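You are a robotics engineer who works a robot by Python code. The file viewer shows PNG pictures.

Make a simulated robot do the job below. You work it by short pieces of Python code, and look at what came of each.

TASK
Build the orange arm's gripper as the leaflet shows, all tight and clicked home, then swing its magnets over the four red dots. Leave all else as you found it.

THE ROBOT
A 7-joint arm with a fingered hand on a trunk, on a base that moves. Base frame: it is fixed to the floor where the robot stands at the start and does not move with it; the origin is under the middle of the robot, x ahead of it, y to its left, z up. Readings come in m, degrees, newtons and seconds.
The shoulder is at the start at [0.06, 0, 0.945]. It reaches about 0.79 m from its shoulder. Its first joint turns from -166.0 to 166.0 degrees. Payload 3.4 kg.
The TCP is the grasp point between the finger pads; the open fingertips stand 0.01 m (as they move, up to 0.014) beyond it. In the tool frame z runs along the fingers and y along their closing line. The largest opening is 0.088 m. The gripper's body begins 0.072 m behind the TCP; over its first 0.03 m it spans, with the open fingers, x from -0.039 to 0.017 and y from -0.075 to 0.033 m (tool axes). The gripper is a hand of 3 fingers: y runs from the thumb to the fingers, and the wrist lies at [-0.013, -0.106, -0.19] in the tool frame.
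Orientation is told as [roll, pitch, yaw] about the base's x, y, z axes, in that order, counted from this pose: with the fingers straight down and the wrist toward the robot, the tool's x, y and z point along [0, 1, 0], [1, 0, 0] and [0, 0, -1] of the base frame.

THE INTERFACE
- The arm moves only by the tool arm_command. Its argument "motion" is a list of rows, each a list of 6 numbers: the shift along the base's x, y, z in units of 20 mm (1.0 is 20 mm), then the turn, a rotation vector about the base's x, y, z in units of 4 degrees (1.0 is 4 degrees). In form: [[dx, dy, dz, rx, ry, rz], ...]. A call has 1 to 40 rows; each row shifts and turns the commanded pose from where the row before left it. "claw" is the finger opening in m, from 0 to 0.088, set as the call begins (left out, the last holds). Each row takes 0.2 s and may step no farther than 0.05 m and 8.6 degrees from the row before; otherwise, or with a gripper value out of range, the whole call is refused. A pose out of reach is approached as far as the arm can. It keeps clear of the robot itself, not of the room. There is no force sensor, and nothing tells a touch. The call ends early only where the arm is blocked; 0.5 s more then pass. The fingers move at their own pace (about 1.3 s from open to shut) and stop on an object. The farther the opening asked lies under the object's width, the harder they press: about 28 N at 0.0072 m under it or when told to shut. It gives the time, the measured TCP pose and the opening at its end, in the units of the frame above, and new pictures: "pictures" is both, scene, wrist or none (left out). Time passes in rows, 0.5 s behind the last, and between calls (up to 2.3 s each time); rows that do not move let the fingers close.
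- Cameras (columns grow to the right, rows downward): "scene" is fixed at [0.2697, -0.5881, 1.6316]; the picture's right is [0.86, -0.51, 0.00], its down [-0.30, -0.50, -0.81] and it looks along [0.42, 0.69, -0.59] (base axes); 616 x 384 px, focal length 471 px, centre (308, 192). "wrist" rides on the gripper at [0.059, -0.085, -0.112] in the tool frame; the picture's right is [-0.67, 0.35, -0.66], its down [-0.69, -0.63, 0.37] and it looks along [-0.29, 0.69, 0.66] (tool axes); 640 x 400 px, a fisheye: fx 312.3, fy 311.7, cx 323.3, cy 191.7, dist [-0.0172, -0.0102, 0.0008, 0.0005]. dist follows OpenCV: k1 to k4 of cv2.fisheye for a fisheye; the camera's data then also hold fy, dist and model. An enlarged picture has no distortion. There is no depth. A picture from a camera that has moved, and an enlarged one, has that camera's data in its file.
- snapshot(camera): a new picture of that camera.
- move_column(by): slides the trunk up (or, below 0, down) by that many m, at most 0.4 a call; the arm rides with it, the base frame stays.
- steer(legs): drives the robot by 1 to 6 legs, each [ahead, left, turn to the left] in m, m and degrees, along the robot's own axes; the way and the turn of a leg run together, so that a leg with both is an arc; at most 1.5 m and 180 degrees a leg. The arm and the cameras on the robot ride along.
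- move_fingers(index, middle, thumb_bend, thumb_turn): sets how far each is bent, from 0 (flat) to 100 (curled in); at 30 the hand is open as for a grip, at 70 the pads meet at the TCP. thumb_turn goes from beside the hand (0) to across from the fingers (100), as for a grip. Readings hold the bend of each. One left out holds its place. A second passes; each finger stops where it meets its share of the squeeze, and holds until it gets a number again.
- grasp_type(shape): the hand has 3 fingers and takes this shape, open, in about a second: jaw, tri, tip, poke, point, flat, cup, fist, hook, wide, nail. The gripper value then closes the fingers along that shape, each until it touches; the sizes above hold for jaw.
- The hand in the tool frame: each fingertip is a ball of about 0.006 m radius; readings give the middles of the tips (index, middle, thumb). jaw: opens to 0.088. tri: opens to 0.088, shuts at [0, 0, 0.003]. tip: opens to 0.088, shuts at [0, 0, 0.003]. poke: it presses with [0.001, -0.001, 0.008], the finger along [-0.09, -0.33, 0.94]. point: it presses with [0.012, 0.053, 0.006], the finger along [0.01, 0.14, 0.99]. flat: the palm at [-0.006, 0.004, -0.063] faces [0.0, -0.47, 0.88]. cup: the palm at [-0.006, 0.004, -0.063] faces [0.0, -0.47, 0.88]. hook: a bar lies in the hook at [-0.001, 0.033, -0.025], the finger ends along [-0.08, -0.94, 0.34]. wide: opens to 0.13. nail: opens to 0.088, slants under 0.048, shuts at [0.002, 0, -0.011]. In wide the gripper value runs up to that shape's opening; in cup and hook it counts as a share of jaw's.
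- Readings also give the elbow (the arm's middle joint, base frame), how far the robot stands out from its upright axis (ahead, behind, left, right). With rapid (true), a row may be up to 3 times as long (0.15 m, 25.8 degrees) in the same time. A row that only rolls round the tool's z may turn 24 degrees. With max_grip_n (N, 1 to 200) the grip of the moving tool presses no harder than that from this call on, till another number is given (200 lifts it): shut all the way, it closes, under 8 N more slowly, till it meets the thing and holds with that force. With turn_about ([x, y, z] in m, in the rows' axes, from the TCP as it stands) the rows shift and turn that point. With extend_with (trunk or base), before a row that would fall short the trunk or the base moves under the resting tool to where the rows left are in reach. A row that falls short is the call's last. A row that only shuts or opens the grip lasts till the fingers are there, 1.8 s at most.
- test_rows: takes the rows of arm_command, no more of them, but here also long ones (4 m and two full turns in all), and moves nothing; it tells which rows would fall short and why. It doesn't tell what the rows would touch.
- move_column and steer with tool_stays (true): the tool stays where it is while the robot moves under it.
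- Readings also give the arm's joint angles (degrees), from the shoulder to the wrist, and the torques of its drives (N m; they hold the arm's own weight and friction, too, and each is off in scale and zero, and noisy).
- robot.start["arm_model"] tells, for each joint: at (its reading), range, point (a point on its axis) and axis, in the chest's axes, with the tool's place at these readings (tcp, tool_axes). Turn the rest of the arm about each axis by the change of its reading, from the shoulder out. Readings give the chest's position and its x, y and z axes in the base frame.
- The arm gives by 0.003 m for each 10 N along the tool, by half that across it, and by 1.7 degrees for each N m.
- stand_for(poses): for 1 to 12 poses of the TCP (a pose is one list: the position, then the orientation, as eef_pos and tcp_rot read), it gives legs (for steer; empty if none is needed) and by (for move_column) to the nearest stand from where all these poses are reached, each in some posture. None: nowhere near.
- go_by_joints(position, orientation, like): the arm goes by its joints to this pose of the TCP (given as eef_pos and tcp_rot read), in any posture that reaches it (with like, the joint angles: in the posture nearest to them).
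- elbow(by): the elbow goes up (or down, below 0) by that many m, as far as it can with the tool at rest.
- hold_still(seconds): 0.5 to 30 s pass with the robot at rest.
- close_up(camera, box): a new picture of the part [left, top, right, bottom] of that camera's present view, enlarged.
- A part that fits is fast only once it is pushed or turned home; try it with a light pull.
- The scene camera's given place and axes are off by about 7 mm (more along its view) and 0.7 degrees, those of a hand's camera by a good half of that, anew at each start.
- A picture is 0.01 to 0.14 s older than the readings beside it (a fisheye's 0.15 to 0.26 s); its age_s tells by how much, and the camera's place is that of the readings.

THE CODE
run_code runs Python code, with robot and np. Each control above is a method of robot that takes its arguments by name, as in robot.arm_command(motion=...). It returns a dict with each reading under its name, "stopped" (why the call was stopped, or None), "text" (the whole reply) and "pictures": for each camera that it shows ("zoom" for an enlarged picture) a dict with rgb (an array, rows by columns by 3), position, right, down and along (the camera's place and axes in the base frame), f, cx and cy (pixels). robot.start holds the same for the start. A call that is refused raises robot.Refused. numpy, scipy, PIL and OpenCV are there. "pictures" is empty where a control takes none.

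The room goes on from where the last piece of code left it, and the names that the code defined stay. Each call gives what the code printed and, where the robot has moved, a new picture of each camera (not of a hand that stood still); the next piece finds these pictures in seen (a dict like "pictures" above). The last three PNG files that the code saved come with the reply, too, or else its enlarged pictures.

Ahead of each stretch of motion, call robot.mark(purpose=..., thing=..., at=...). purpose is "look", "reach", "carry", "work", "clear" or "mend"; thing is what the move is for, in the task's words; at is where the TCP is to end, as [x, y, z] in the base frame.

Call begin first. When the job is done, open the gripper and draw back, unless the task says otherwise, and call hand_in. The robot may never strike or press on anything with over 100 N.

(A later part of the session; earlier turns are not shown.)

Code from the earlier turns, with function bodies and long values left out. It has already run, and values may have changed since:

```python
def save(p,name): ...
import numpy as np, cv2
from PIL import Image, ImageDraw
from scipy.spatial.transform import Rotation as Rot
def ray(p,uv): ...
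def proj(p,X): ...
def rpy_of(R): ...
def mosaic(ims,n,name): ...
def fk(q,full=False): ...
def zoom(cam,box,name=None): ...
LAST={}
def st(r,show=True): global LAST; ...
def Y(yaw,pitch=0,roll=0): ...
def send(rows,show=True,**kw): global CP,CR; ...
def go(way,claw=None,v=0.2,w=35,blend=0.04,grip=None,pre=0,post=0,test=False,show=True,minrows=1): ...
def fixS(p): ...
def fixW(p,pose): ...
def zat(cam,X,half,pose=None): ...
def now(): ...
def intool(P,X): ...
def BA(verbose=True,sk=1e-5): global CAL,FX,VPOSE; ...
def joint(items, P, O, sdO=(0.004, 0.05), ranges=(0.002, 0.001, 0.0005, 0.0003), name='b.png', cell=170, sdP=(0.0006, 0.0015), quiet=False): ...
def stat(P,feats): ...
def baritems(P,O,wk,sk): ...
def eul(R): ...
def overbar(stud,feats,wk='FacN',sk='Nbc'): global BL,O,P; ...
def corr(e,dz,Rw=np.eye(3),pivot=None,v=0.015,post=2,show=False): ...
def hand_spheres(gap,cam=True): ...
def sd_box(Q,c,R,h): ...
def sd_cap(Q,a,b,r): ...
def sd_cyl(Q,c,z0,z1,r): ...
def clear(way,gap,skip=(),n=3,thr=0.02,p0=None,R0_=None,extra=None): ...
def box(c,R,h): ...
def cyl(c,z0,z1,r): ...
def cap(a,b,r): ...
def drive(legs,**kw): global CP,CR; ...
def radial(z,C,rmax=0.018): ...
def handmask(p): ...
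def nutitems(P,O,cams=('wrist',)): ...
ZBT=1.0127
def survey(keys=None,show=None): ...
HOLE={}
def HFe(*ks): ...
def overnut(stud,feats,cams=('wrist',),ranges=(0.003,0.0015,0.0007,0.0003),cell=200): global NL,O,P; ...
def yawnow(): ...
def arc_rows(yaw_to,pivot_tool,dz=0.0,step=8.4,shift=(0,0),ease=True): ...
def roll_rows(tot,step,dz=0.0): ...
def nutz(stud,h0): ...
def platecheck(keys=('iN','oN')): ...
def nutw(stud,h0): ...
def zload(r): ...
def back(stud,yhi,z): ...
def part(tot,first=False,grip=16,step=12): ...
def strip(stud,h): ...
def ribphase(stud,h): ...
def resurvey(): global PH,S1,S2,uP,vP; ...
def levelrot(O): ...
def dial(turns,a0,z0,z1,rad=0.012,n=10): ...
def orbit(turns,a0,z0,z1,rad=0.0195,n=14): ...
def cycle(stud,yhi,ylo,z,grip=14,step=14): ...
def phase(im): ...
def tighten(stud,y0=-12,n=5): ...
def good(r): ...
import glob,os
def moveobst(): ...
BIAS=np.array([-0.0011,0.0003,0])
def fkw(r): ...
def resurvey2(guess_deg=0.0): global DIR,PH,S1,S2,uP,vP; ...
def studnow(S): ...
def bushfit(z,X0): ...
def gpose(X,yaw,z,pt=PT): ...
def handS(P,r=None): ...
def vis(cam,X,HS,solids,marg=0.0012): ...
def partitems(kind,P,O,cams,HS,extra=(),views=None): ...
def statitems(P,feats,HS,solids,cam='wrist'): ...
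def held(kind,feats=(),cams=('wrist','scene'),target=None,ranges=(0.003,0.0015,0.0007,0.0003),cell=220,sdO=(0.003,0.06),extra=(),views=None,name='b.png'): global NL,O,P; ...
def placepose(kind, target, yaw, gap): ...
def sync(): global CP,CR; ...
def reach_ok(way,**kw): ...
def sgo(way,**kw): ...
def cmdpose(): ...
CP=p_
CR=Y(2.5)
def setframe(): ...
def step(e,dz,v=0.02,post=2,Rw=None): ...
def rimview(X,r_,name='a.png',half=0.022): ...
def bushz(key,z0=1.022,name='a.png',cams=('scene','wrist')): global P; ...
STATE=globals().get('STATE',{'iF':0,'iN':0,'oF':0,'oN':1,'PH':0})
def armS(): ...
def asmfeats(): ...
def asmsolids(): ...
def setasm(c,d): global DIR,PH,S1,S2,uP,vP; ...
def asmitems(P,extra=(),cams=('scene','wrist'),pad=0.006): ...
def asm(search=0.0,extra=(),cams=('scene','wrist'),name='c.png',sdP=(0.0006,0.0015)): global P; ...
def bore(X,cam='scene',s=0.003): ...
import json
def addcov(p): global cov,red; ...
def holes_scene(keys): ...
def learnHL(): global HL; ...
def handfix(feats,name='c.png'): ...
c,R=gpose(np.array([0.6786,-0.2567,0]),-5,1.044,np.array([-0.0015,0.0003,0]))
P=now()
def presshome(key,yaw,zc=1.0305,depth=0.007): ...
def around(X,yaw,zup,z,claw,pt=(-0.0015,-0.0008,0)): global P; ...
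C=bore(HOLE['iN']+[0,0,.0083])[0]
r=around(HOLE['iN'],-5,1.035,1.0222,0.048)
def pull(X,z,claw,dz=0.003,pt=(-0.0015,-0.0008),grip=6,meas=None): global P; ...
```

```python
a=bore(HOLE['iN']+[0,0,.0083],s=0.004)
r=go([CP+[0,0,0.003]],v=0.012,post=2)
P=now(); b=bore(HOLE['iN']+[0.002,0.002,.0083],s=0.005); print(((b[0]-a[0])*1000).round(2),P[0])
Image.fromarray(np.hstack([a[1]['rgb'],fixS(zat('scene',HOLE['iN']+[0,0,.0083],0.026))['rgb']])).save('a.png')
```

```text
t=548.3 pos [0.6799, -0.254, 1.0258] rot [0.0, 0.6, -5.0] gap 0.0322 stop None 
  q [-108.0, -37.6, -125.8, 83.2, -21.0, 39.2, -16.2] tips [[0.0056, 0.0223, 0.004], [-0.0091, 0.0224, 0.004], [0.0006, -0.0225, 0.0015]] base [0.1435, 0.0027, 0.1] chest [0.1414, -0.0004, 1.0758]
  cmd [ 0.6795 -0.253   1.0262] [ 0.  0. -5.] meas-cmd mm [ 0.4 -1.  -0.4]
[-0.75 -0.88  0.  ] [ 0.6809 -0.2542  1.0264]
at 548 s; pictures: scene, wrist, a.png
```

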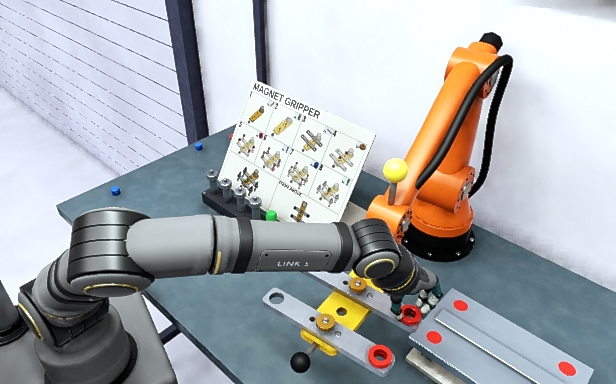

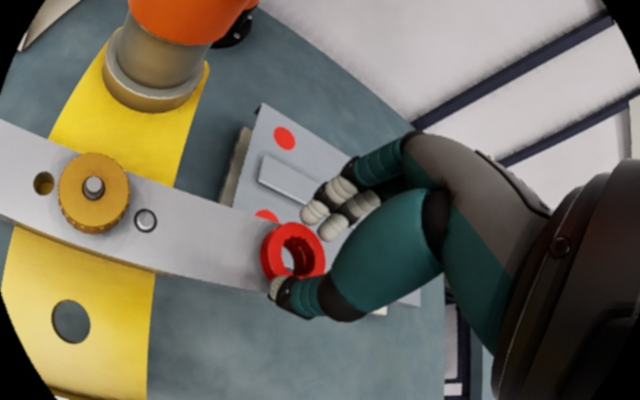

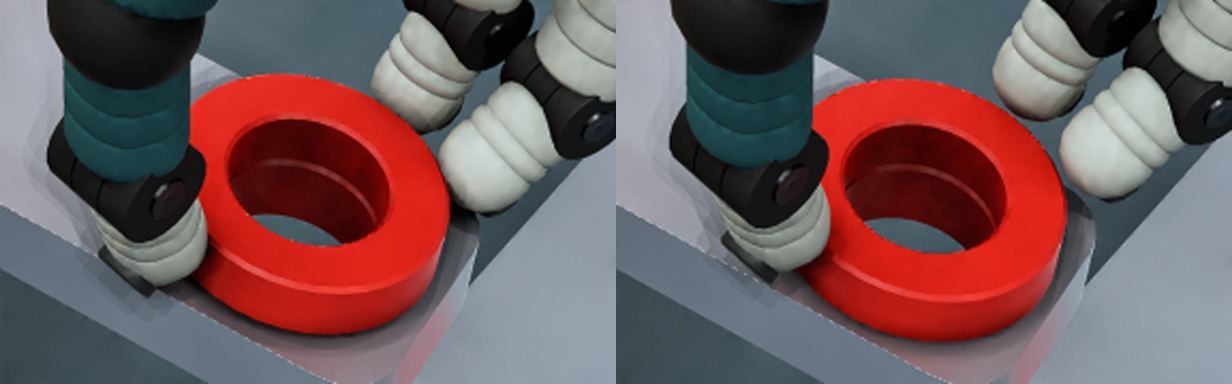

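```python
zs=[zoom('scene',b) for b in ([222,112,302,162],[285,130,365,180],[240,85,320,135],[300,115,380,165])]
mosaic([z['rgb'] for z in zs],2,'a.png')
# stored hand-camera zooms that look at the leaflet
LC=np.array([0.75,0.29,1.0]); cand=[]
for f in sorted(glob.glob('pics/*_zoom.json')):
    j=json.load(open(f)); pos=np.array(j['position'])
    if np.linalg.norm(pos-np.array([0.27,-0.588,1.63]))<0.05: continue
    j['position']=pos; H,W=Image.open(f[:-5]+'.png').size[::-1]
    o,d=ray(j,(W/2,H/2)); n=np.array([-0.85,-0.24,0.47]); t=((LC-o)@n)/(d@n); X=o+t*d
    if t>0 and abs((X-LC)@np.array([-0.27,0.96,0]))<0.22 and 0.87<X[2]<1.13: cand.append((f,X.round(2).tolist(),round(j['f']/t/1000,1)))
print(cand)
```

```text
[('pics/003_zoom.json', [0.72, 0.33, 0.98], np.float64(0.9)), ('pics/107_zoom.json', [0.71, 0.41, 0.98], np.float64(1.8)), ('pics/112_zoom.json', [0.79, 0.28, 1.07], np.float64(2.0)), ('pics/113_zoom.json', [0.77, 0.16, 0.96], np.float64(2.3)), ('pics/1191_zoom.json', [0.67, 0.37, 0.9], np.float64(3.4)), ('pics/1192_zoom.json', [0.71, 0.31, 0.93], np.float64(2.8)), ('pics/1193_zoom.json', [0.74, 0.23, 0.95], np.float64(2.4)), ('pics/1194_zoom.json', [0.74, 0.16, 0.92], np.float64(2.3)), ('pics/133_zoom.json', [0.73, 0.41, 1.02], np.float64(1.8)), ('pics/134_zoom.json', [0.69, 0.27, 0.88], np.float64(2.1)), ('pics/137_zoom.json', [0.82, 0.26, 1.12], np.float64(2.2)), ('pics/138_zoom.json', [0.79, 0.12, 0.99], np.float64(2.5)), ('pics/151_zoom.json', [0.72, 0.35, 0.97], np.float64(2.5)), ('pics/152_zoom.json', [0.69, 0.25, 0.88], np.float64(2.9)), ('pics/155_zoom.json', [0.79, 0.25, 1.05], np.float64(3.1)), ('pics/156_zoom.json', [0.77, 0.15, 0.96], np.float64(3.6))]
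at 548 s; pictures: a.png
```

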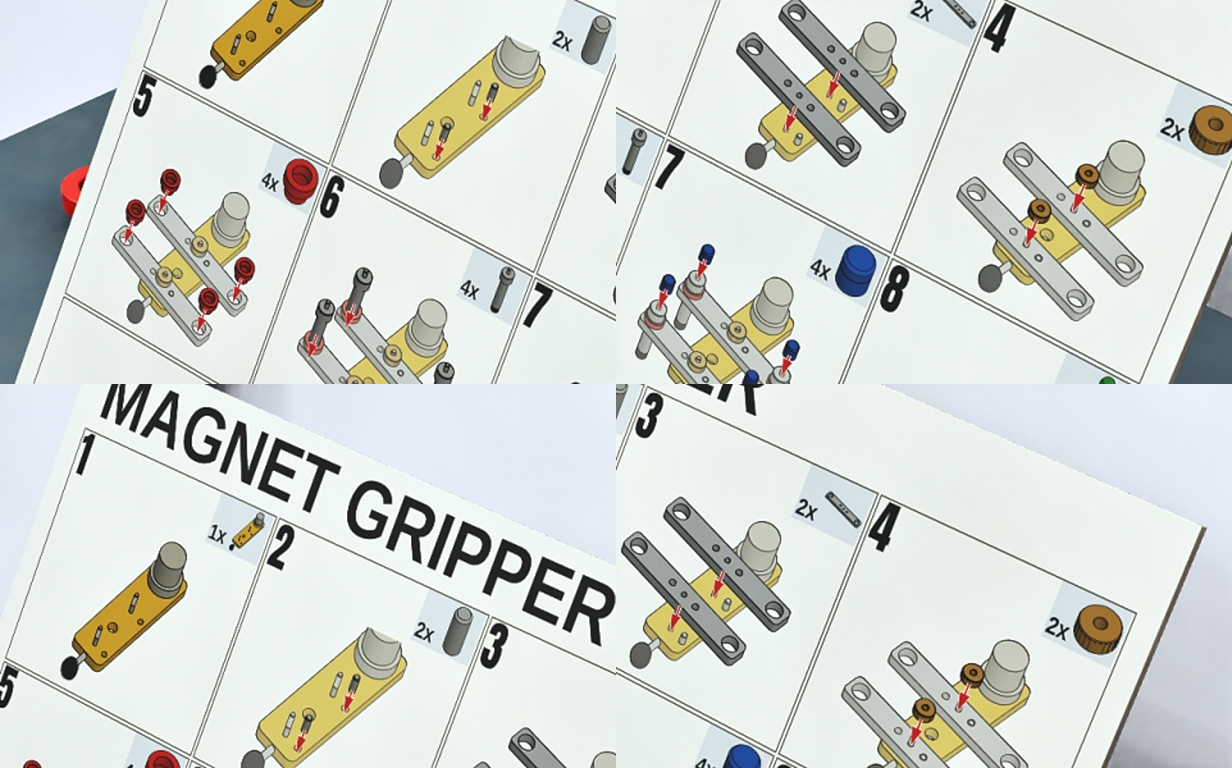

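```python
r=send([[0]*6],claw=0.042,show=False)
c,R=gpose(HOLE['iN']+[0.0002,0.0002,0],5,1.0215,np.array([-0.0015,-0.001,0]))
r=go([(c,R)],v=0.02,w=30,post=1,show=False); P=now(); print(P[0],(intool(P,HOLE['iN'])*1000).round(1))
pull(HOLE['iN'],1.0214,0.029,dz=0.0045,pt=(-0.0015,-0.001),grip=6,meas=lambda:bore(HOLE['iN']+[0.001,0.001,.0083],s=0.005))
```

```text
[ 0.6795 -0.2534  1.0223] [-2.  -0.8  9.6]
 grip [ 0.6793 -0.2534  1.0221] [[0.0055, 0.021, 0.0035], [-0.0089, 0.0224, 0.0031], [-0.0009, -0.0207, 0.0018]]
 pulled [ 0.6802 -0.2541  1.0252] [[0.0055, 0.021, 0.0035], [-0.0087, 0.0208, 0.0027], [0.0, -0.022, 0.0027]] 
 part moved (scene plane) mm [2.41 1.87 0.  ]
at 553 s; pictures: scene, wrist, a.png
```

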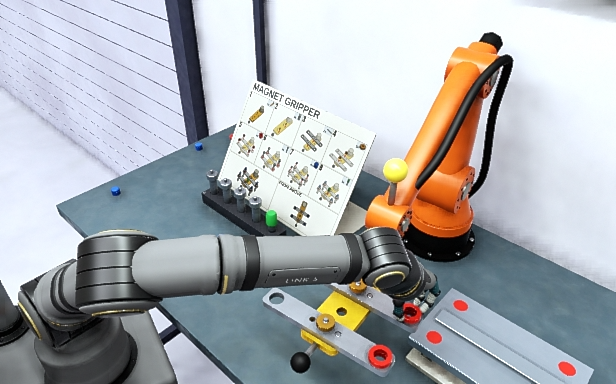

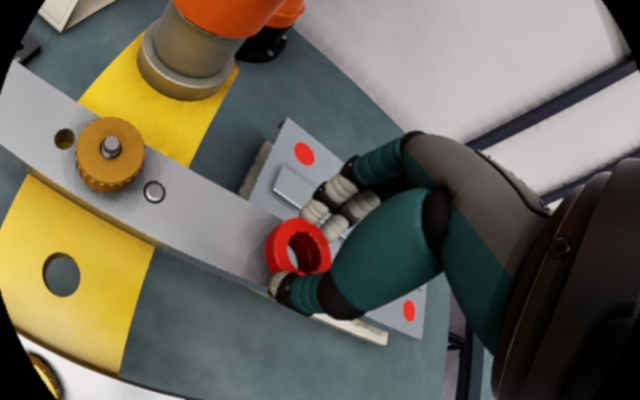

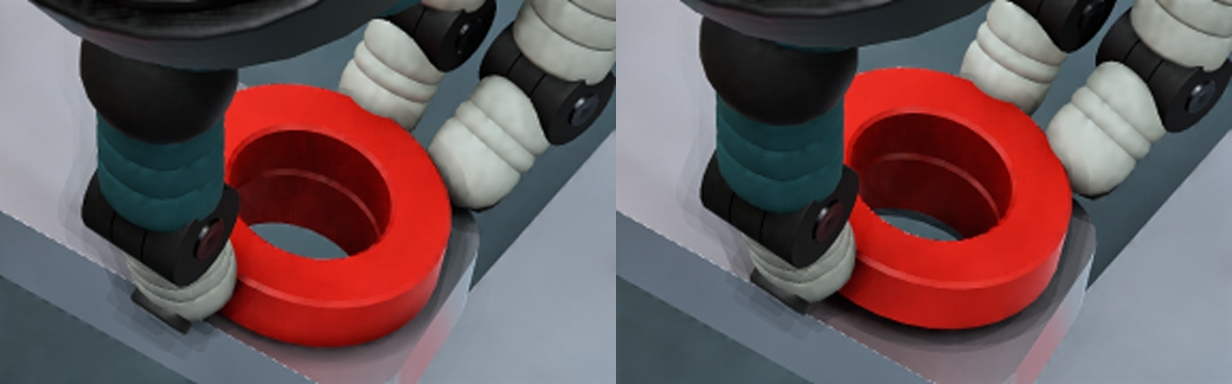

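```python
r=go([CP+[0,0,0.0045]],v=0.015,post=1,show=False)
b=bore(HOLE['iN']+[0.005,0.004,.0083],s=0.005); print('lifted',((b[0]-HOLE['iN'])*1000).round(1),r['eef_pos'],r['fingertips'])
r=go([CP+[0,0,-0.007]],v=0.015,show=False)
r=send([[0]*6]*2,claw=0.044,show=False)
c,R=gpose(HOLE['iN'],0,1.036,np.array([-0.0015,0.0003,0]))
r=go([(c,R)],v=0.05,show=False)
b=bore(HOLE['iN']+[0,0,.0083],s=0.005); print('seated',((b[0]-HOLE['iN'])*1000).round(1))
assert np.linalg.norm((b[0]-HOLE['iN'])[:2])<0.002
r=send([[0]*6]*3,claw=0.014,max_grip_n=25,show=False)
r=presshome('iN',0,depth=0.0075)
r=send([[0,0,-0.1,0,0,0],[0]*6]); 
b=bore(HOLE['iN']+[0,0,.0083],s=0.003); print('pressed',((b[0]-HOLE['iN'])*1000).round(2)); save(b[1],'a.png')
```

```text
lifted [7.9 2.7 8.3] [0.6801, -0.2543, 1.0301] [[0.0042, 0.0178, 0.0032], [-0.0088, 0.0202, 0.0027], [0.0017, -0.0194, 0.0018]]
seated [ 1.  -0.1  8.3]
 pressed [0.678, -0.2526, 1.0302] err [0.6 1.1 7.2] None
t=562.2 pos [0.6769, -0.2538, 1.0281] rot [-0.1, 0.0, -0.3] gap 0.0141 stop None 
  q [-105.4, -40.3, -122.0, 81.8, -21.2, 41.4, -21.8] tips [[0.0051, 0.0128, 0.0022], [-0.0093, 0.0116, 0.0034], [-0.0002, -0.0121, 0.0023]] base [0.1435, 0.0027, 0.1] chest [0.142, 0.0, 1.0761]
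  cmd [ 0.6774 -0.2537  1.021 ] [ 0.  0. -0.] meas-cmd mm [-0.5 -0.1  7.1]
pressed [ 0.93 -0.07  8.3 ]
at 562 s; pictures: scene, wrist, a.png
```

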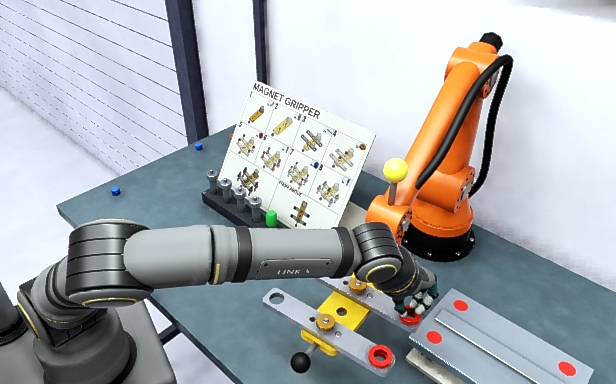

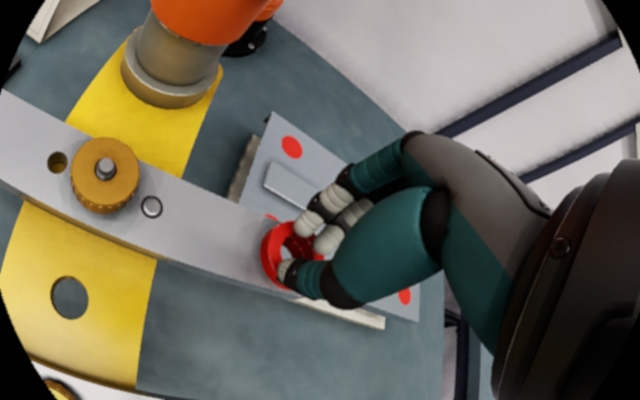

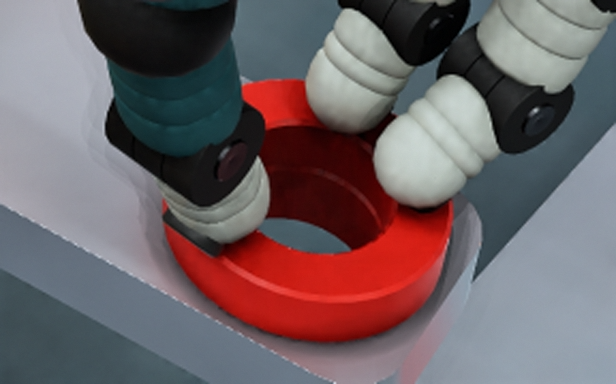

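```python
r=send([[0,0,-0.075,0,0,0],[0,0,-0.075,0,0,0],[0]*6]); print(r['joint torques'])
b=bore(HOLE['iN']+[0,0,.0083],s=0.003); print('pressed',((b[0]-HOLE['iN'])*1000).round(2))
HOLE['iN']=np.r_[b[0][:2],ZBT]
r=around(HOLE['iN'],5,1.035,1.0215,0.046,pt=(-0.0015,-0.001,0))
if np.linalg.norm(intool(P,HOLE['iN'])[:2])<0.005:
    pull(HOLE['iN'],1.0214,0.029,dz=0.004,pt=(-0.0015,-0.001),grip=6,meas=lambda:bore(HOLE['iN']+[0.001,0.001,.0083],s=0.005))
```

```text
t=562.9 pos [0.6766, -0.2551, 1.0294] rot [-0.2, -0.1, -0.3] gap 0.0144 stop None 
  q [-105.7, -40.5, -122.2, 81.6, -21.4, 41.3, -21.6] tips [[0.0051, 0.0128, 0.0022], [-0.0093, 0.0116, 0.0034], [-0.0002, -0.0121, 0.0023]] base [0.1435, 0.0027, 0.1] chest [0.1405, 0.0013, 1.0761]
  cmd [ 0.6774 -0.2537  1.018 ] [ 0.  0. -0.] meas-cmd mm [-0.8 -1.4 11.4]
[-0.19, 1.38, -1.79, 2.76, -0.62, 1.47, -0.21]
pressed [ 1.   -0.13  8.3 ]
 around [ 0.6791 -0.2554  1.0213] [-0.3  0.7  8.6] None
 grip [ 0.6809 -0.2532  1.0228] [[0.0043, 0.0183, 0.0036], [-0.0093, 0.0199, 0.0032], [-0.0001, -0.0202, 0.0022]]
 pulled [ 0.6817 -0.2527  1.0284] [[0.0048, 0.0186, 0.0028], [-0.0095, 0.0204, 0.0035], [-0.0005, -0.0207, 0.0021]] 
 part moved (scene plane) mm [-0.05 -0.01  0.  ]
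at 569 s; pictures: scene, wrist, a.png
```

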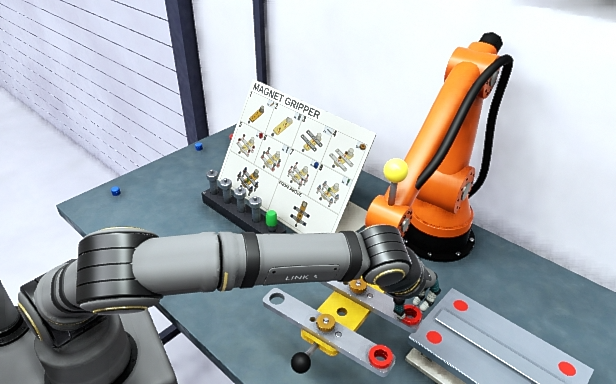

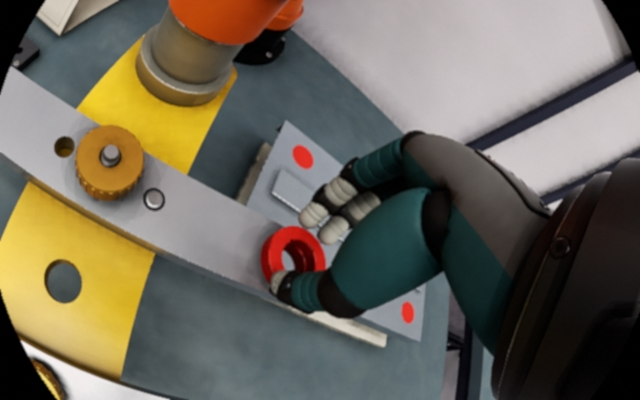

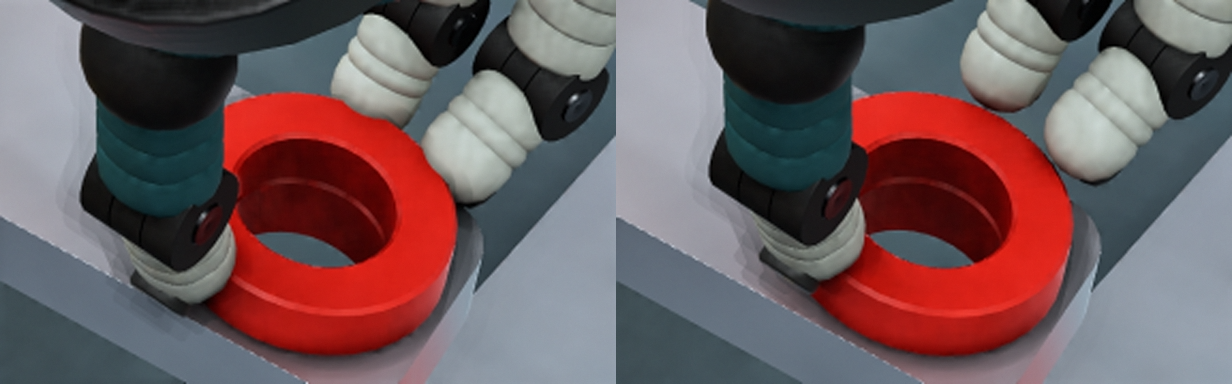

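```python
r=send([[0]*6],claw=0.046,show=False)
c,R=gpose(HOLE['iN'],22.5,1.0200,np.array([-0.0015,-0.0005,0]))
way=[(np.r_[c[:2],1.0255],R),(c,R)]; clear(way,0.046)
r=go(way,v=0.02,w=30,blend=0.001,post=2); P=now(); print(P[0],(intool(P,HOLE['iN'])*1000).round(1))
zw=fixW(zat('wrist',HOLE['iN']+[0,0,.005],0.035,P),P); save(zw,'a.png')
```

```text
clearance: [('barIn', 4, 'thumb', 0.92)]
t=572.4 pos [0.68, -0.2554, 1.022] rot [-0.1, 0.3, 22.4] gap 0.046 stop None 
  q [-106.4, -52.8, -115.6, 69.3, -20.1, 56.3, -47.4] tips [[0.0054, 0.0296, 0.0034], [-0.0103, 0.029, 0.0025], [0.0, -0.0298, 0.0032]] base [0.1435, 0.0027, 0.1] chest [0.1433, -0.0013, 1.0756]
  cmd [ 0.6786 -0.2537  1.02  ] [ 0.   0.  22.5] meas-cmd mm [ 1.4 -1.7  2. ]
[ 0.68   -0.255   1.0217] [-0.4 -0.4  9. ]
at 572 s; pictures: scene, wrist, a.png
```

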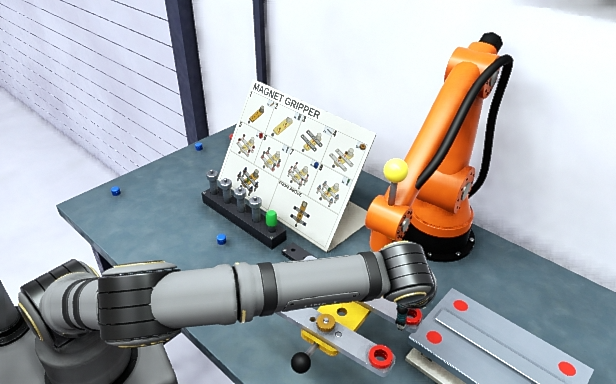

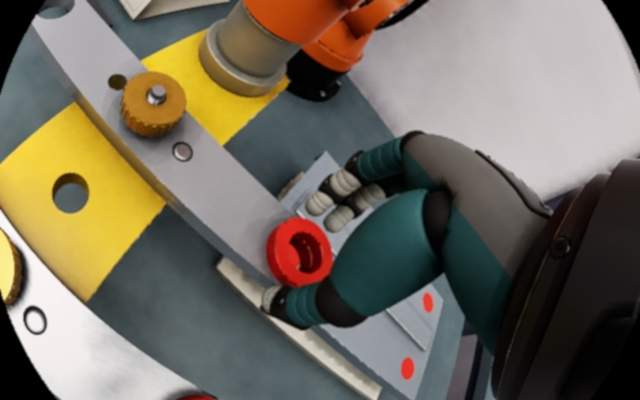

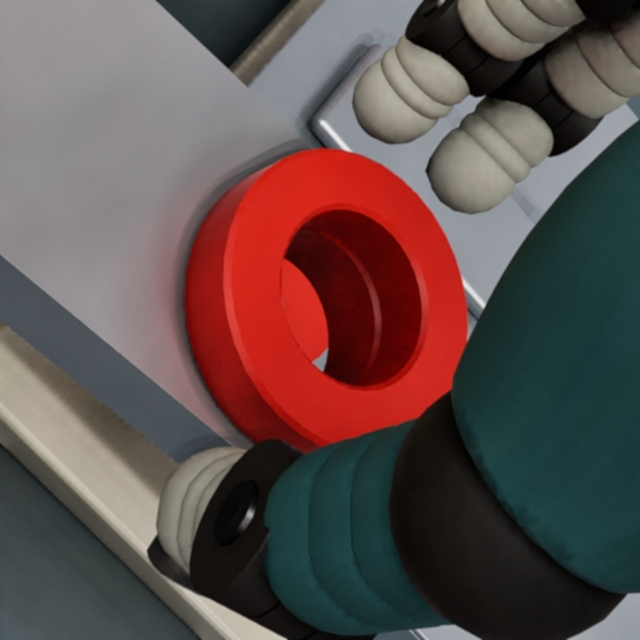

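```python
r=go([CP+[-0.0002,0.0007,-0.0018]],v=0.02,post=1,show=False); print(r['eef_pos'])
r=send([[0]*6]*3,claw=0.031,max_grip_n=6)
P=now(); zw0=fixW(zat('wrist',HOLE['iN']+[0,0,.005],0.035,P),P); print(P[0])
r=go([CP+[0,0,0.0035]],v=0.012,post=2)
P=now(); zw1=fixW(zat('wrist',HOLE['iN']+[0,0,.005],0.035,P),P); print(P[0])
Image.fromarray(np.hstack([zw0['rgb'],zw1['rgb']])).save('a.png')
```

```text
[0.6785, -0.2542, 1.0193]
t=575.2 pos [0.6784, -0.2539, 1.0197] rot [-0.2, 0.3, 22.4] gap 0.0283 stop None 
  q [-106.1, -52.6, -115.5, 69.9, -20.1, 55.9, -47.2] tips [[0.0056, 0.0212, 0.004], [-0.0101, 0.0219, 0.0031], [-0.0007, -0.0214, 0.0028]] base [0.1435, 0.0027, 0.1] chest [0.1432, -0.0012, 1.0756]
  cmd [ 0.6784 -0.253   1.0182] [ 0.   0.  22.5] meas-cmd mm [ 0.  -0.9  1.5]
[ 0.6788 -0.2542  1.0204]
t=576.6 pos [0.6786, -0.2547, 1.0231] rot [-0.2, 0.3, 22.4] gap 0.0285 stop None 
  q [-106.2, -52.5, -115.4, 69.4, -20.1, 56.4, -47.2] tips [[0.0056, 0.0212, 0.004], [-0.0103, 0.0203, 0.0047], [-0.0007, -0.0214, 0.0028]] base [0.1435, 0.0027, 0.1] chest [0.1432, -0.0012, 1.0756]
  cmd [ 0.6784 -0.253   1.0217] [ 0.   0.  22.5] meas-cmd mm [ 0.2 -1.7  1.4]
[ 0.679  -0.2542  1.0236]
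at 577 s; pictures: scene, wrist, a.png
```

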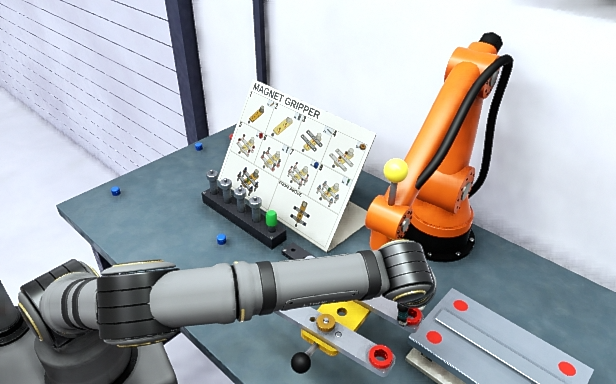

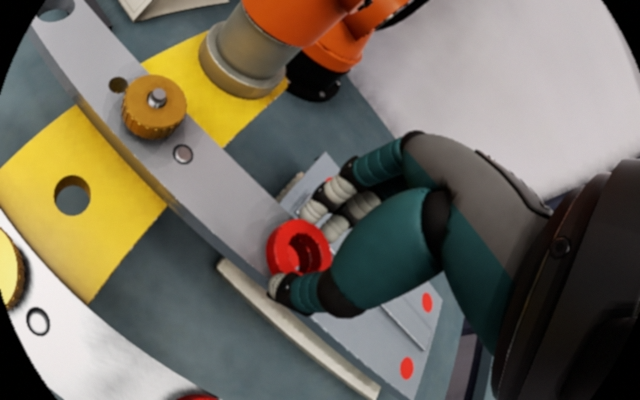

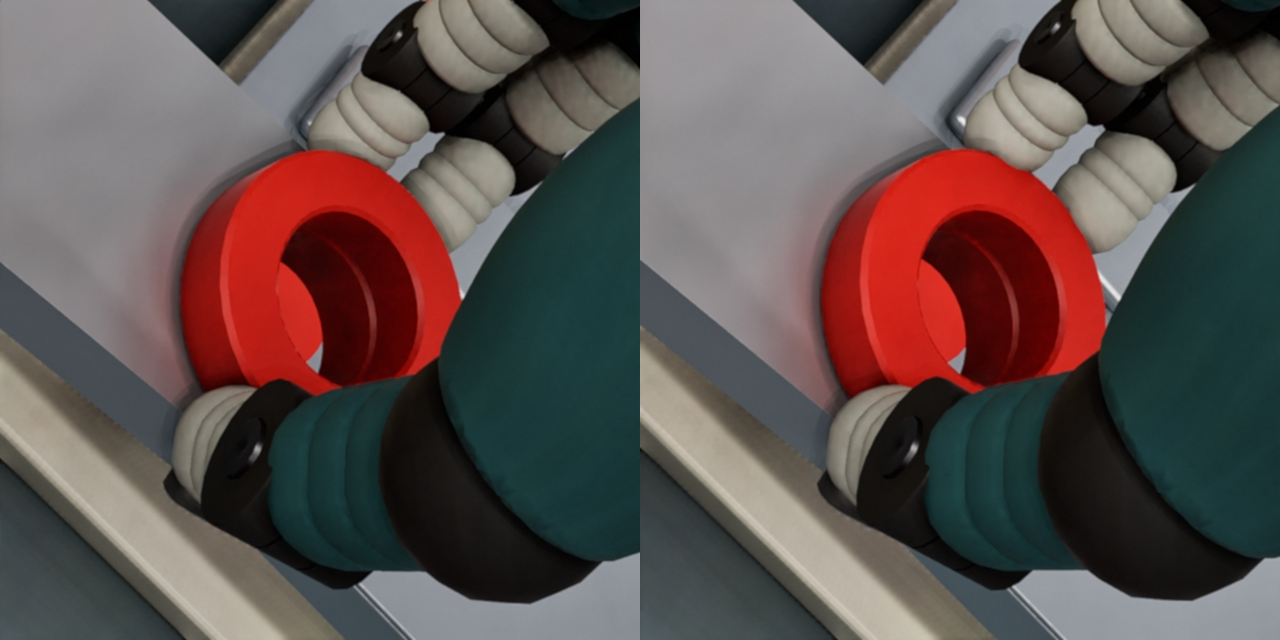

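```python
def jac(q):
    q=np.array(q,float); p0,R0_=fk(q); J=np.zeros((6,7))
    for i in range(7):
        d=q.copy(); d[i]+=0.01; p,R=fk(d); J[:3,i]=(p-p0)/np.radians(0.01); J[3:,i]=Rot.from_matrix(R@R0_.T).as_rotvec()/np.radians(0.01)
    return J
qL=[-105.7,-40.5,-122.2,81.6,-21.4,41.3,-21.6]; tL=np.array([-0.19,1.38,-1.79,2.76,-0.62,1.47,-0.21])
print('now',LAST['joint angles'],LAST['joint torques'])
J=jac(qL); print('torque per +1 N up at tcp',(-J[2]).round(3)); print('fk loaded',fk(np.array(qL))[0]+[0.1405,0.0013,1.0761],'now',fkw(LAST),LAST['eef_pos'])
Jn=jac(LAST['joint angles']); print((-Jn[2]).round(3))
```

```text
now [-106.2, -52.5, -115.4, 69.4, -20.1, 56.4, -47.2] [-0.06, 9.65, 3.64, -3.35, 0.13, -0.15, -0.01]
torque per +1 N up at tcp [ 0.    -0.375 -0.253  0.334 -0.037  0.095 -0.008]
fk loaded [ 0.6778 -0.2546  1.0276] now [ 0.6795 -0.2565  1.0231] [0.6786, -0.2547, 1.0231]
[ 0.    -0.377 -0.306  0.264 -0.074  0.064 -0.007]
at 577 s; pictures: none, as the robot has not moved
```

```python
fs=sorted(glob.glob('pics/*_wrist.json'),key=lambda f:int(os.path.basename(f).split('_')[0]))
last=None; H=CAL[1]
for f in fs:
    n=int(os.path.basename(f).split('_')[0])
    if n>420: break
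    j=json.load(open(f)); Rc=np.array([j['right'],j['down'],j['along']]).T; Rt=Rc@H[1].T; p=np.array(j['position'])-Rt@np.array([0.059,-0.085,-0.112])
    if last is None or np.linalg.norm(p-last)>0.0008: print(n,p.round(4),rpy_of(Rt).round(0))
    last=p
```

```text
0 [0.286  0.1554 1.2781] [ 0. -0.  0.]
127 [0.407  0.1551 1.2787] [ 0. -0.  0.]
143 [0.4066 0.1544 1.2788] [ 0. -0.  0.]
164 [0.53   0.1256 1.1314] [0. 0. 8.]
167 [0.6634 0.1088 0.9179] [ 0. -0. 16.]
177 [0.6614 0.1108 0.8839] [ 0. -0. 16.]
186 [0.6621 0.11   0.8845] [-0. -0. 16.]
196 [0.6622 0.109  0.8837] [ 0. -0. 16.]
212 [0.6609 0.1074 0.9189] [-0. -0. 16.]
245 [ 0.6328 -0.1419  1.0327] [-7.  0. 16.]
260 [ 0.632  -0.1423  1.0118] [-5.  2. 16.]
269 [ 0.6313 -0.1424  1.0165] [ 2. -9. 16.]
277 [ 0.631  -0.1441  1.0114] [ 2. -8. 16.]
284 [ 0.6353 -0.1431  1.0325] [ 0. -0. 16.]
292 [ 0.6388 -0.1429  1.022 ] [ 0. -0. 16.]
302 [ 0.6311 -0.1435  1.0151] [ 0. -0. 16.]
312 [ 0.6356 -0.1431  1.0204] [ 0. -1. 16.]
319 [0.6753 0.0705 0.8973] [ 0. -0. 16.]
330 [0.6705 0.0698 0.883 ] [ 0. -0. 16.]
339 [0.6727 0.0715 0.884 ] [ 0. -0. 16.]
350 [ 0.5339 -0.1758  1.0358] [-2. -5. 16.]
358 [ 0.5358 -0.1681  1.021 ] [-2. -3. 16.]
366 [ 0.5332 -0.1701  1.0214] [-2. -3. 16.]
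374 [ 0.5343 -0.1721  1.0165] [-2. -3. 16.]
382 [ 0.5327 -0.1706  1.0168] [-2. -3. 16.]
390 [ 0.5333 -0.17    1.0135] [-2. -3. 16.]
398 [ 0.5325 -0.1673  1.0538] [-2. -3. 16.]
415 [ 0.6944 -0.0293  0.8914] [  0.   0. -67.]
at 577 s; pictures: none, as the robot has not moved
```

```python
ims=[]
for n in list(range(277,319))+list(range(382,404)):
    f='pics/%03d_zoom.png'%n
    if os.path.exists(f):
        im=np.array(Image.open(f).convert('RGB')); 
        if im.shape[0]!=im.shape[1]: im=im[:,116:500]
        im=cv2.resize(im,(200,200),interpolation=cv2.INTER_AREA); cv2.putText(im,str(n),(2,14),0,.5,(255,0,255),2); ims.append(im)
print(len(ims)); mosaic(ims,8,'a.png')
```

```text
33
at 577 s; pictures: a.png
```

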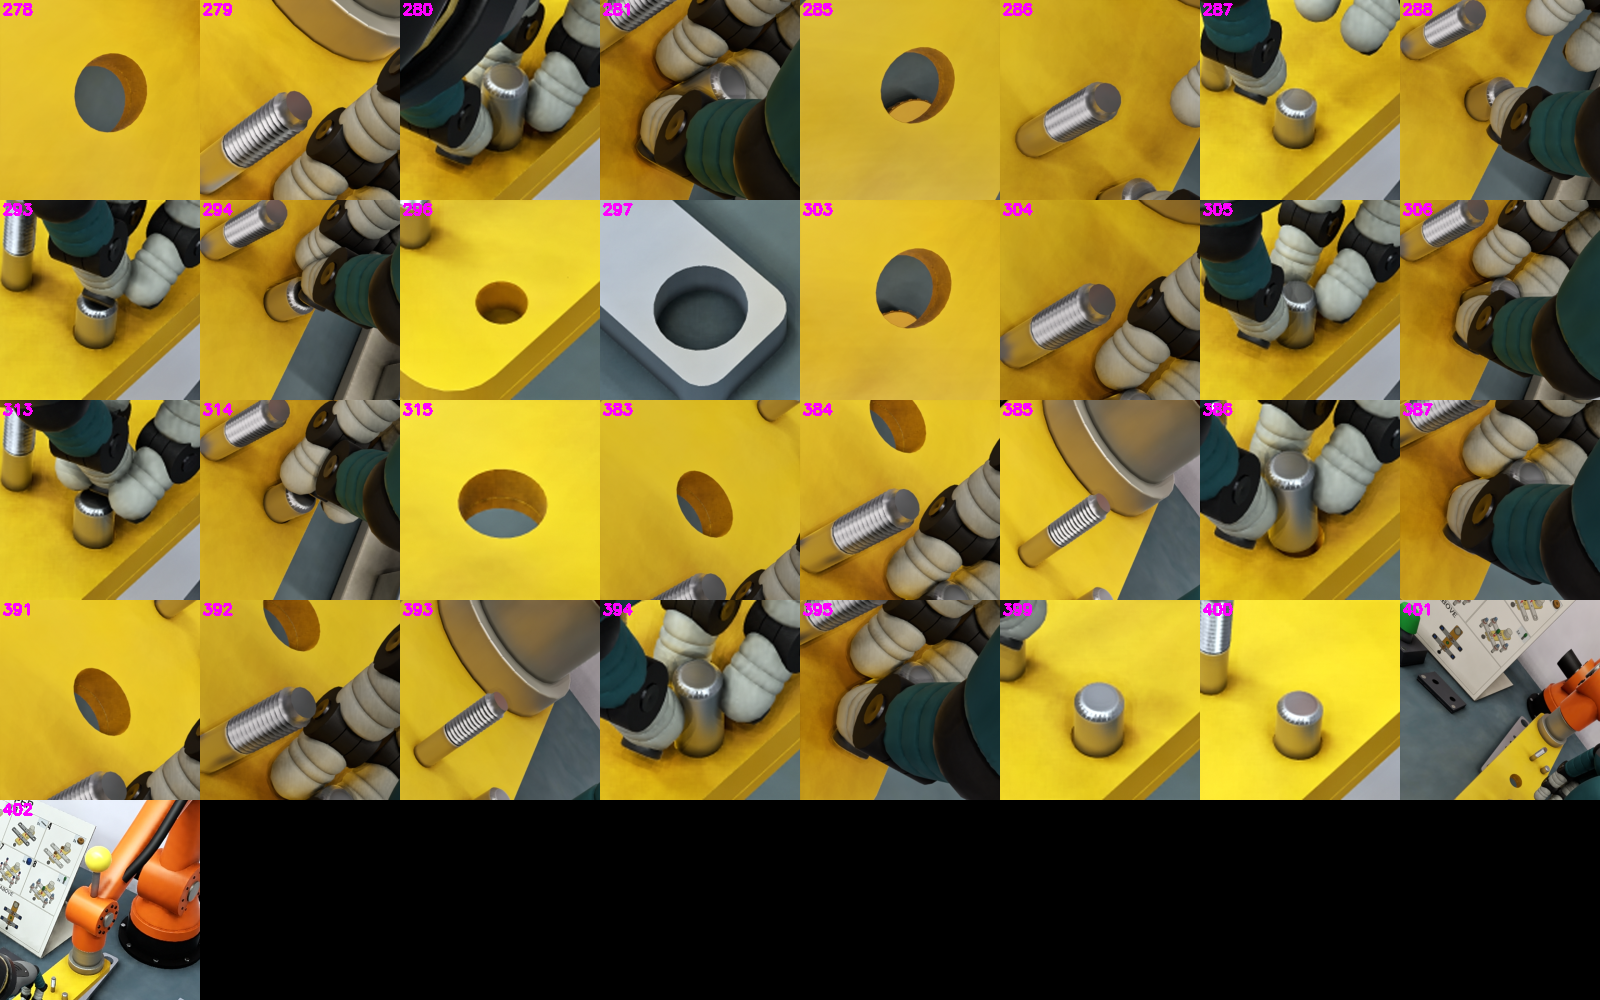

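```python
STATE['iN']=1
robot.mark(purpose='clear',thing='red bushing',at=[0.675,-0.245,1.05])
r=send([[0]*6,[0,0,0.2,0,0,0]],claw=0.046,show=False)
r=go([(np.array([0.668,-0.225,1.055]),Y(0))],v=0.08,w=45,show=False)
r=st(robot.grasp_type(shape='poke'))
print(r['bend'])
asm(0.003)
print(HOLE['ib'],HOLE['ob'])
z=zat('scene',np.array([0.668,-0.225,1.06]),0.05); save(z,'a.png')
```

```text
t=581.2 pos [0.6681, -0.2245, 1.0572] rot [-0.1, 0.2, 0.0] gap 0.0001 stop None 
  q [-102.0, -33.6, -118.0, 86.8, -18.3, 42.3, -19.7] tips [[0.0016, 0.0055, 0.0045], [-0.008, -0.0018, -0.0374], [0.0101, 0.0013, -0.032]] base [0.1435, 0.0027, 0.1] chest [0.1432, -0.0011, 1.0756]
[66.0, 91.0, 100.0, 92.0]
 asm PH [ 0.5948 -0.1826] DIR 22.64 moved mm [ 0.26 -0.58] deg 0.10 n 8 4
[ 0.6503 -0.1868  1.0127] [ 0.5581 -0.2246  1.0127]
at 581 s; pictures: scene, wrist, c.png, a.png
```

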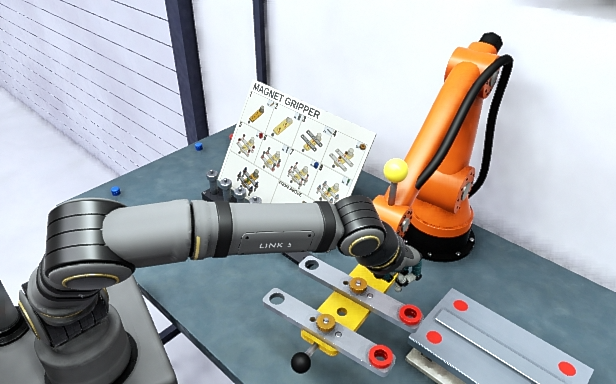

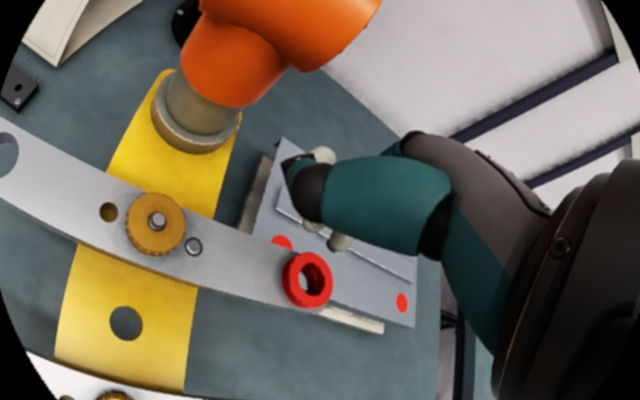

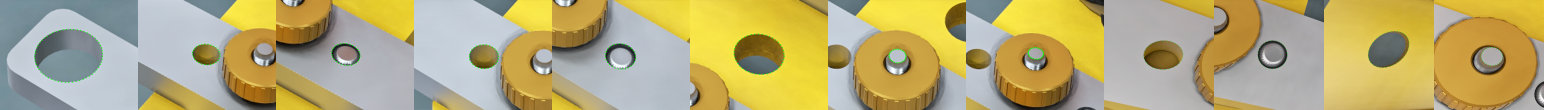

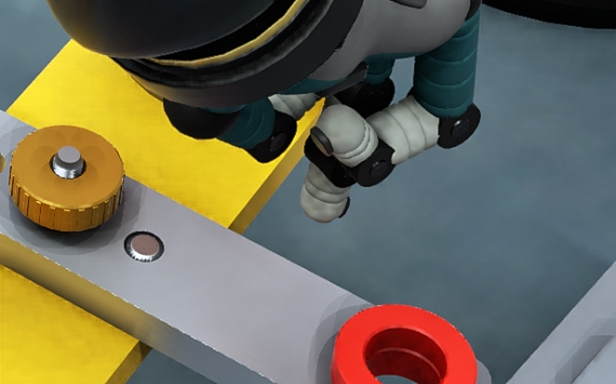

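```python
NAIL=np.array([0.0013,0.0100,0.0104])
def pokepose(X,yaw,gap,pitch=0):
    R=Y(yaw,pitch); return X+[0,0,gap]-R@NAIL+BIAS,R
c,R=pokepose(HOLE['ib'],-15,0.003)
robot.mark(purpose='work',thing='dowel',at=c.round(4).tolist())
r=sgo([(c+[0.001,-0.003,0.025],R),(c,R)],v=0.07,w=30,blend=0.01,post=2)
P=now()
def pokeview(X,name='a.png'):
    o=[]
    for z in (fixS(zat('scene',X+[0,0,0.005],0.016)),fixW(zat('wrist',X+[0,0,0.005],0.016,P),P)):
        im=(255*(z['rgb']/255.)**0.7).astype('u1').copy()
        for Xp,col in ((P[0]+P[1]@NAIL,(255,0,0)),(P[0]+P[1]@np.array(LAST['fingertips'][0]),(0,255,0)),(X,(255,0,255))):
            uv=proj(z,Xp); cv2.circle(im,(int(uv[0]),int(uv[1])),3,col,-1)
        o.append(cv2.resize(im,(int(im.shape[1]*480/im.shape[0]),480)))
    Image.fromarray(np.hstack(o)).save(name)
pokeview(HOLE['ib'])
```

```text
t=583.4 pos [0.6396, -0.1856, 1.026] rot [-0.1, 0.2, -15.1] gap 0.0001 stop None 
  q [-101.2, -17.7, -121.4, 106.6, -18.1, 28.1, 2.0] tips [[0.0018, -0.0004, 0.0026], [-0.0087, -0.0028, -0.0391], [0.0047, -0.0027, -0.034]] base [0.1435, 0.0027, 0.1] chest [0.1432, -0.001, 1.0756]
  cmd [ 0.6392 -0.1852  1.0261] [  0.   0. -15.] meas-cmd mm [ 0.4 -0.4 -0.1]
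at 583 s; pictures: scene, wrist, a.png
```

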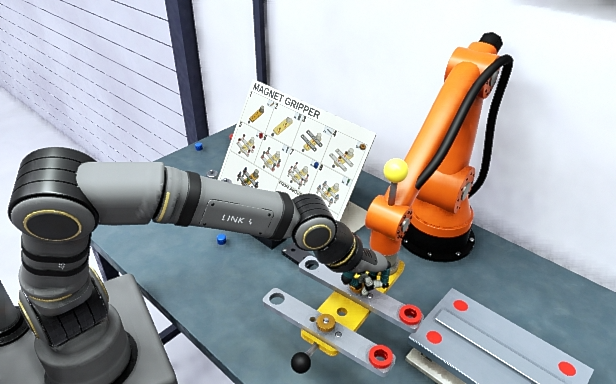

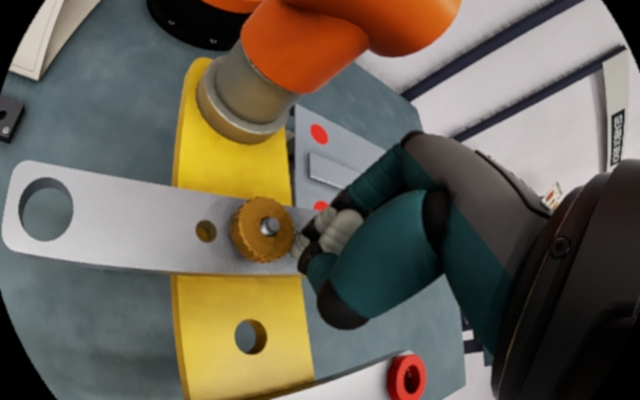

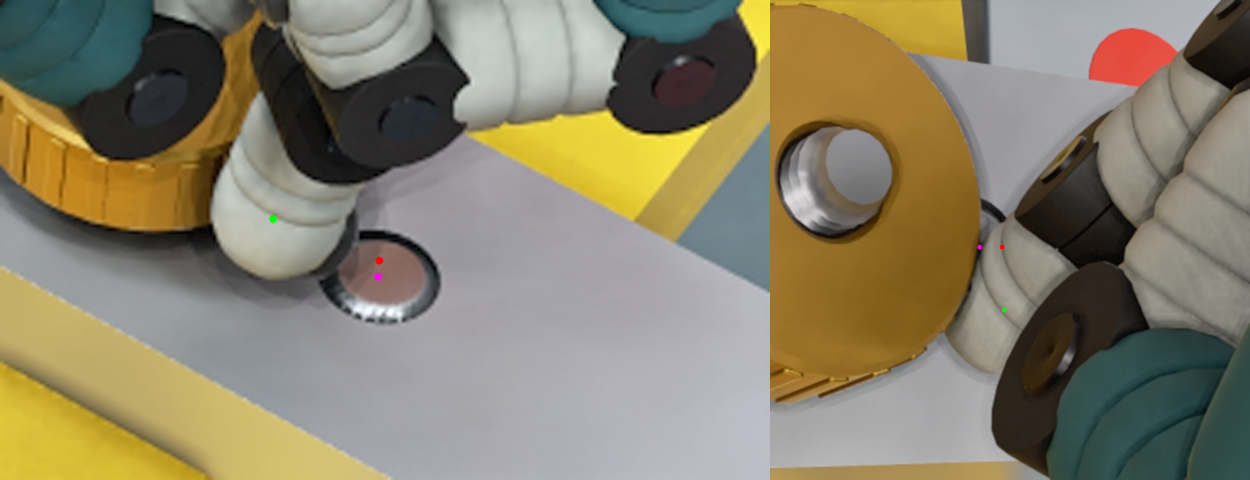

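```python
NAIL=np.array([0.0015,0.0034,0.0084])
c,R=pokepose(HOLE['ib'],-15,0.0); c=c+[0.0005,0,0]
r=go([(c+[0,0,0.002],R),(c+[0,0,-0.007],R)],v=0.025,blend=0.001,post=1); print(r['joint torques'])
P=now(); pokeview(HOLE['ib'])
```

```text
t=584.9 pos [0.6491, -0.1868, 1.0204] rot [-0.2, -0.2, -15.1] gap 0.0001 stop None 
  q [-105.1, -20.0, -124.2, 105.2, -21.6, 27.3, 4.8] tips [[0.0024, -0.0013, 0.002], [-0.0087, -0.0028, -0.0391], [0.0047, -0.0027, -0.034]] base [0.1435, 0.0027, 0.1] chest [0.1428, -0.0005, 1.0757]
  cmd [ 0.646  -0.1871  1.0141] [  0.   0. -15.] meas-cmd mm [3.1 0.3 6.3]
[1.09, 3.51, 0.05, -0.52, -0.18, 1.01, -0.21]
at 585 s; pictures: scene, wrist, a.png
```

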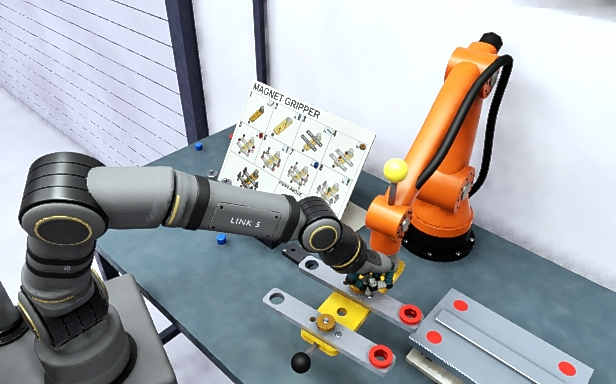

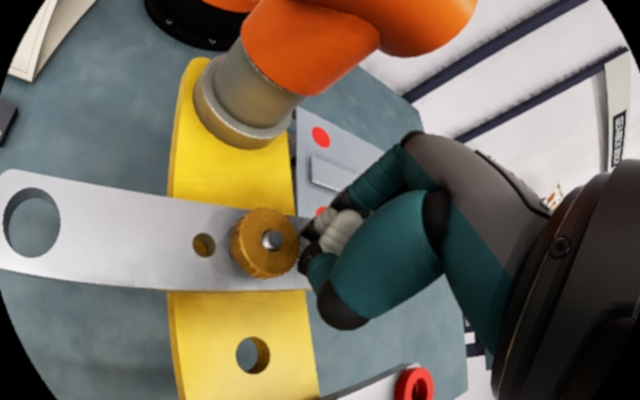

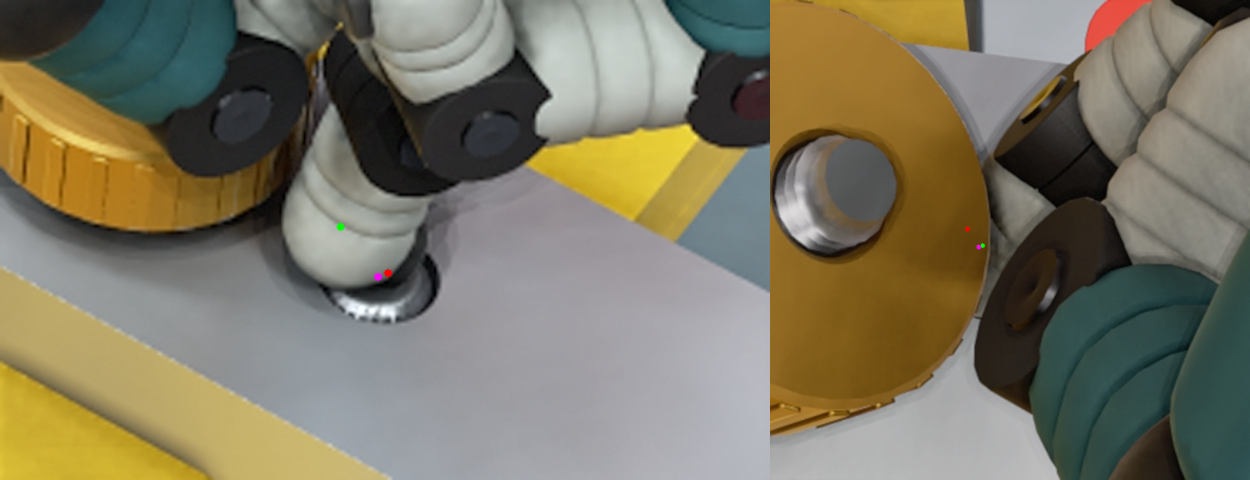

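```python
t0=None
r=go([CP+[0,0,-0.007]],v=0.02,post=2); print(r['joint torques'],'per N',(-jac(r['joint angles'])[2]).round(3))
P=now(); pokeview(HOLE['ib'])
```

```text
t=586.5 pos [0.6496, -0.1871, 1.019] rot [-0.1, -0.7, -15.1] gap 0.0001 stop None 
  q [-105.2, -20.2, -124.4, 105.4, -21.9, 26.6, 5.0] tips [[0.0024, -0.0013, 0.002], [-0.0087, -0.0028, -0.0391], [0.0047, -0.0027, -0.034]] base [0.1435, 0.0027, 0.1] chest [0.1422, -0.0001, 1.076]
  cmd [ 0.646  -0.1871  1.0071] [  0.   0. -15.] meas-cmd mm [ 3.6  0.  11.9]
[1.49, 0.22, -1.7, 4.6, -0.35, 2.47, -0.39] per N [ 0.    -0.298 -0.132  0.381 -0.007  0.108 -0.008]
at 587 s; pictures: scene, wrist, a.png
```

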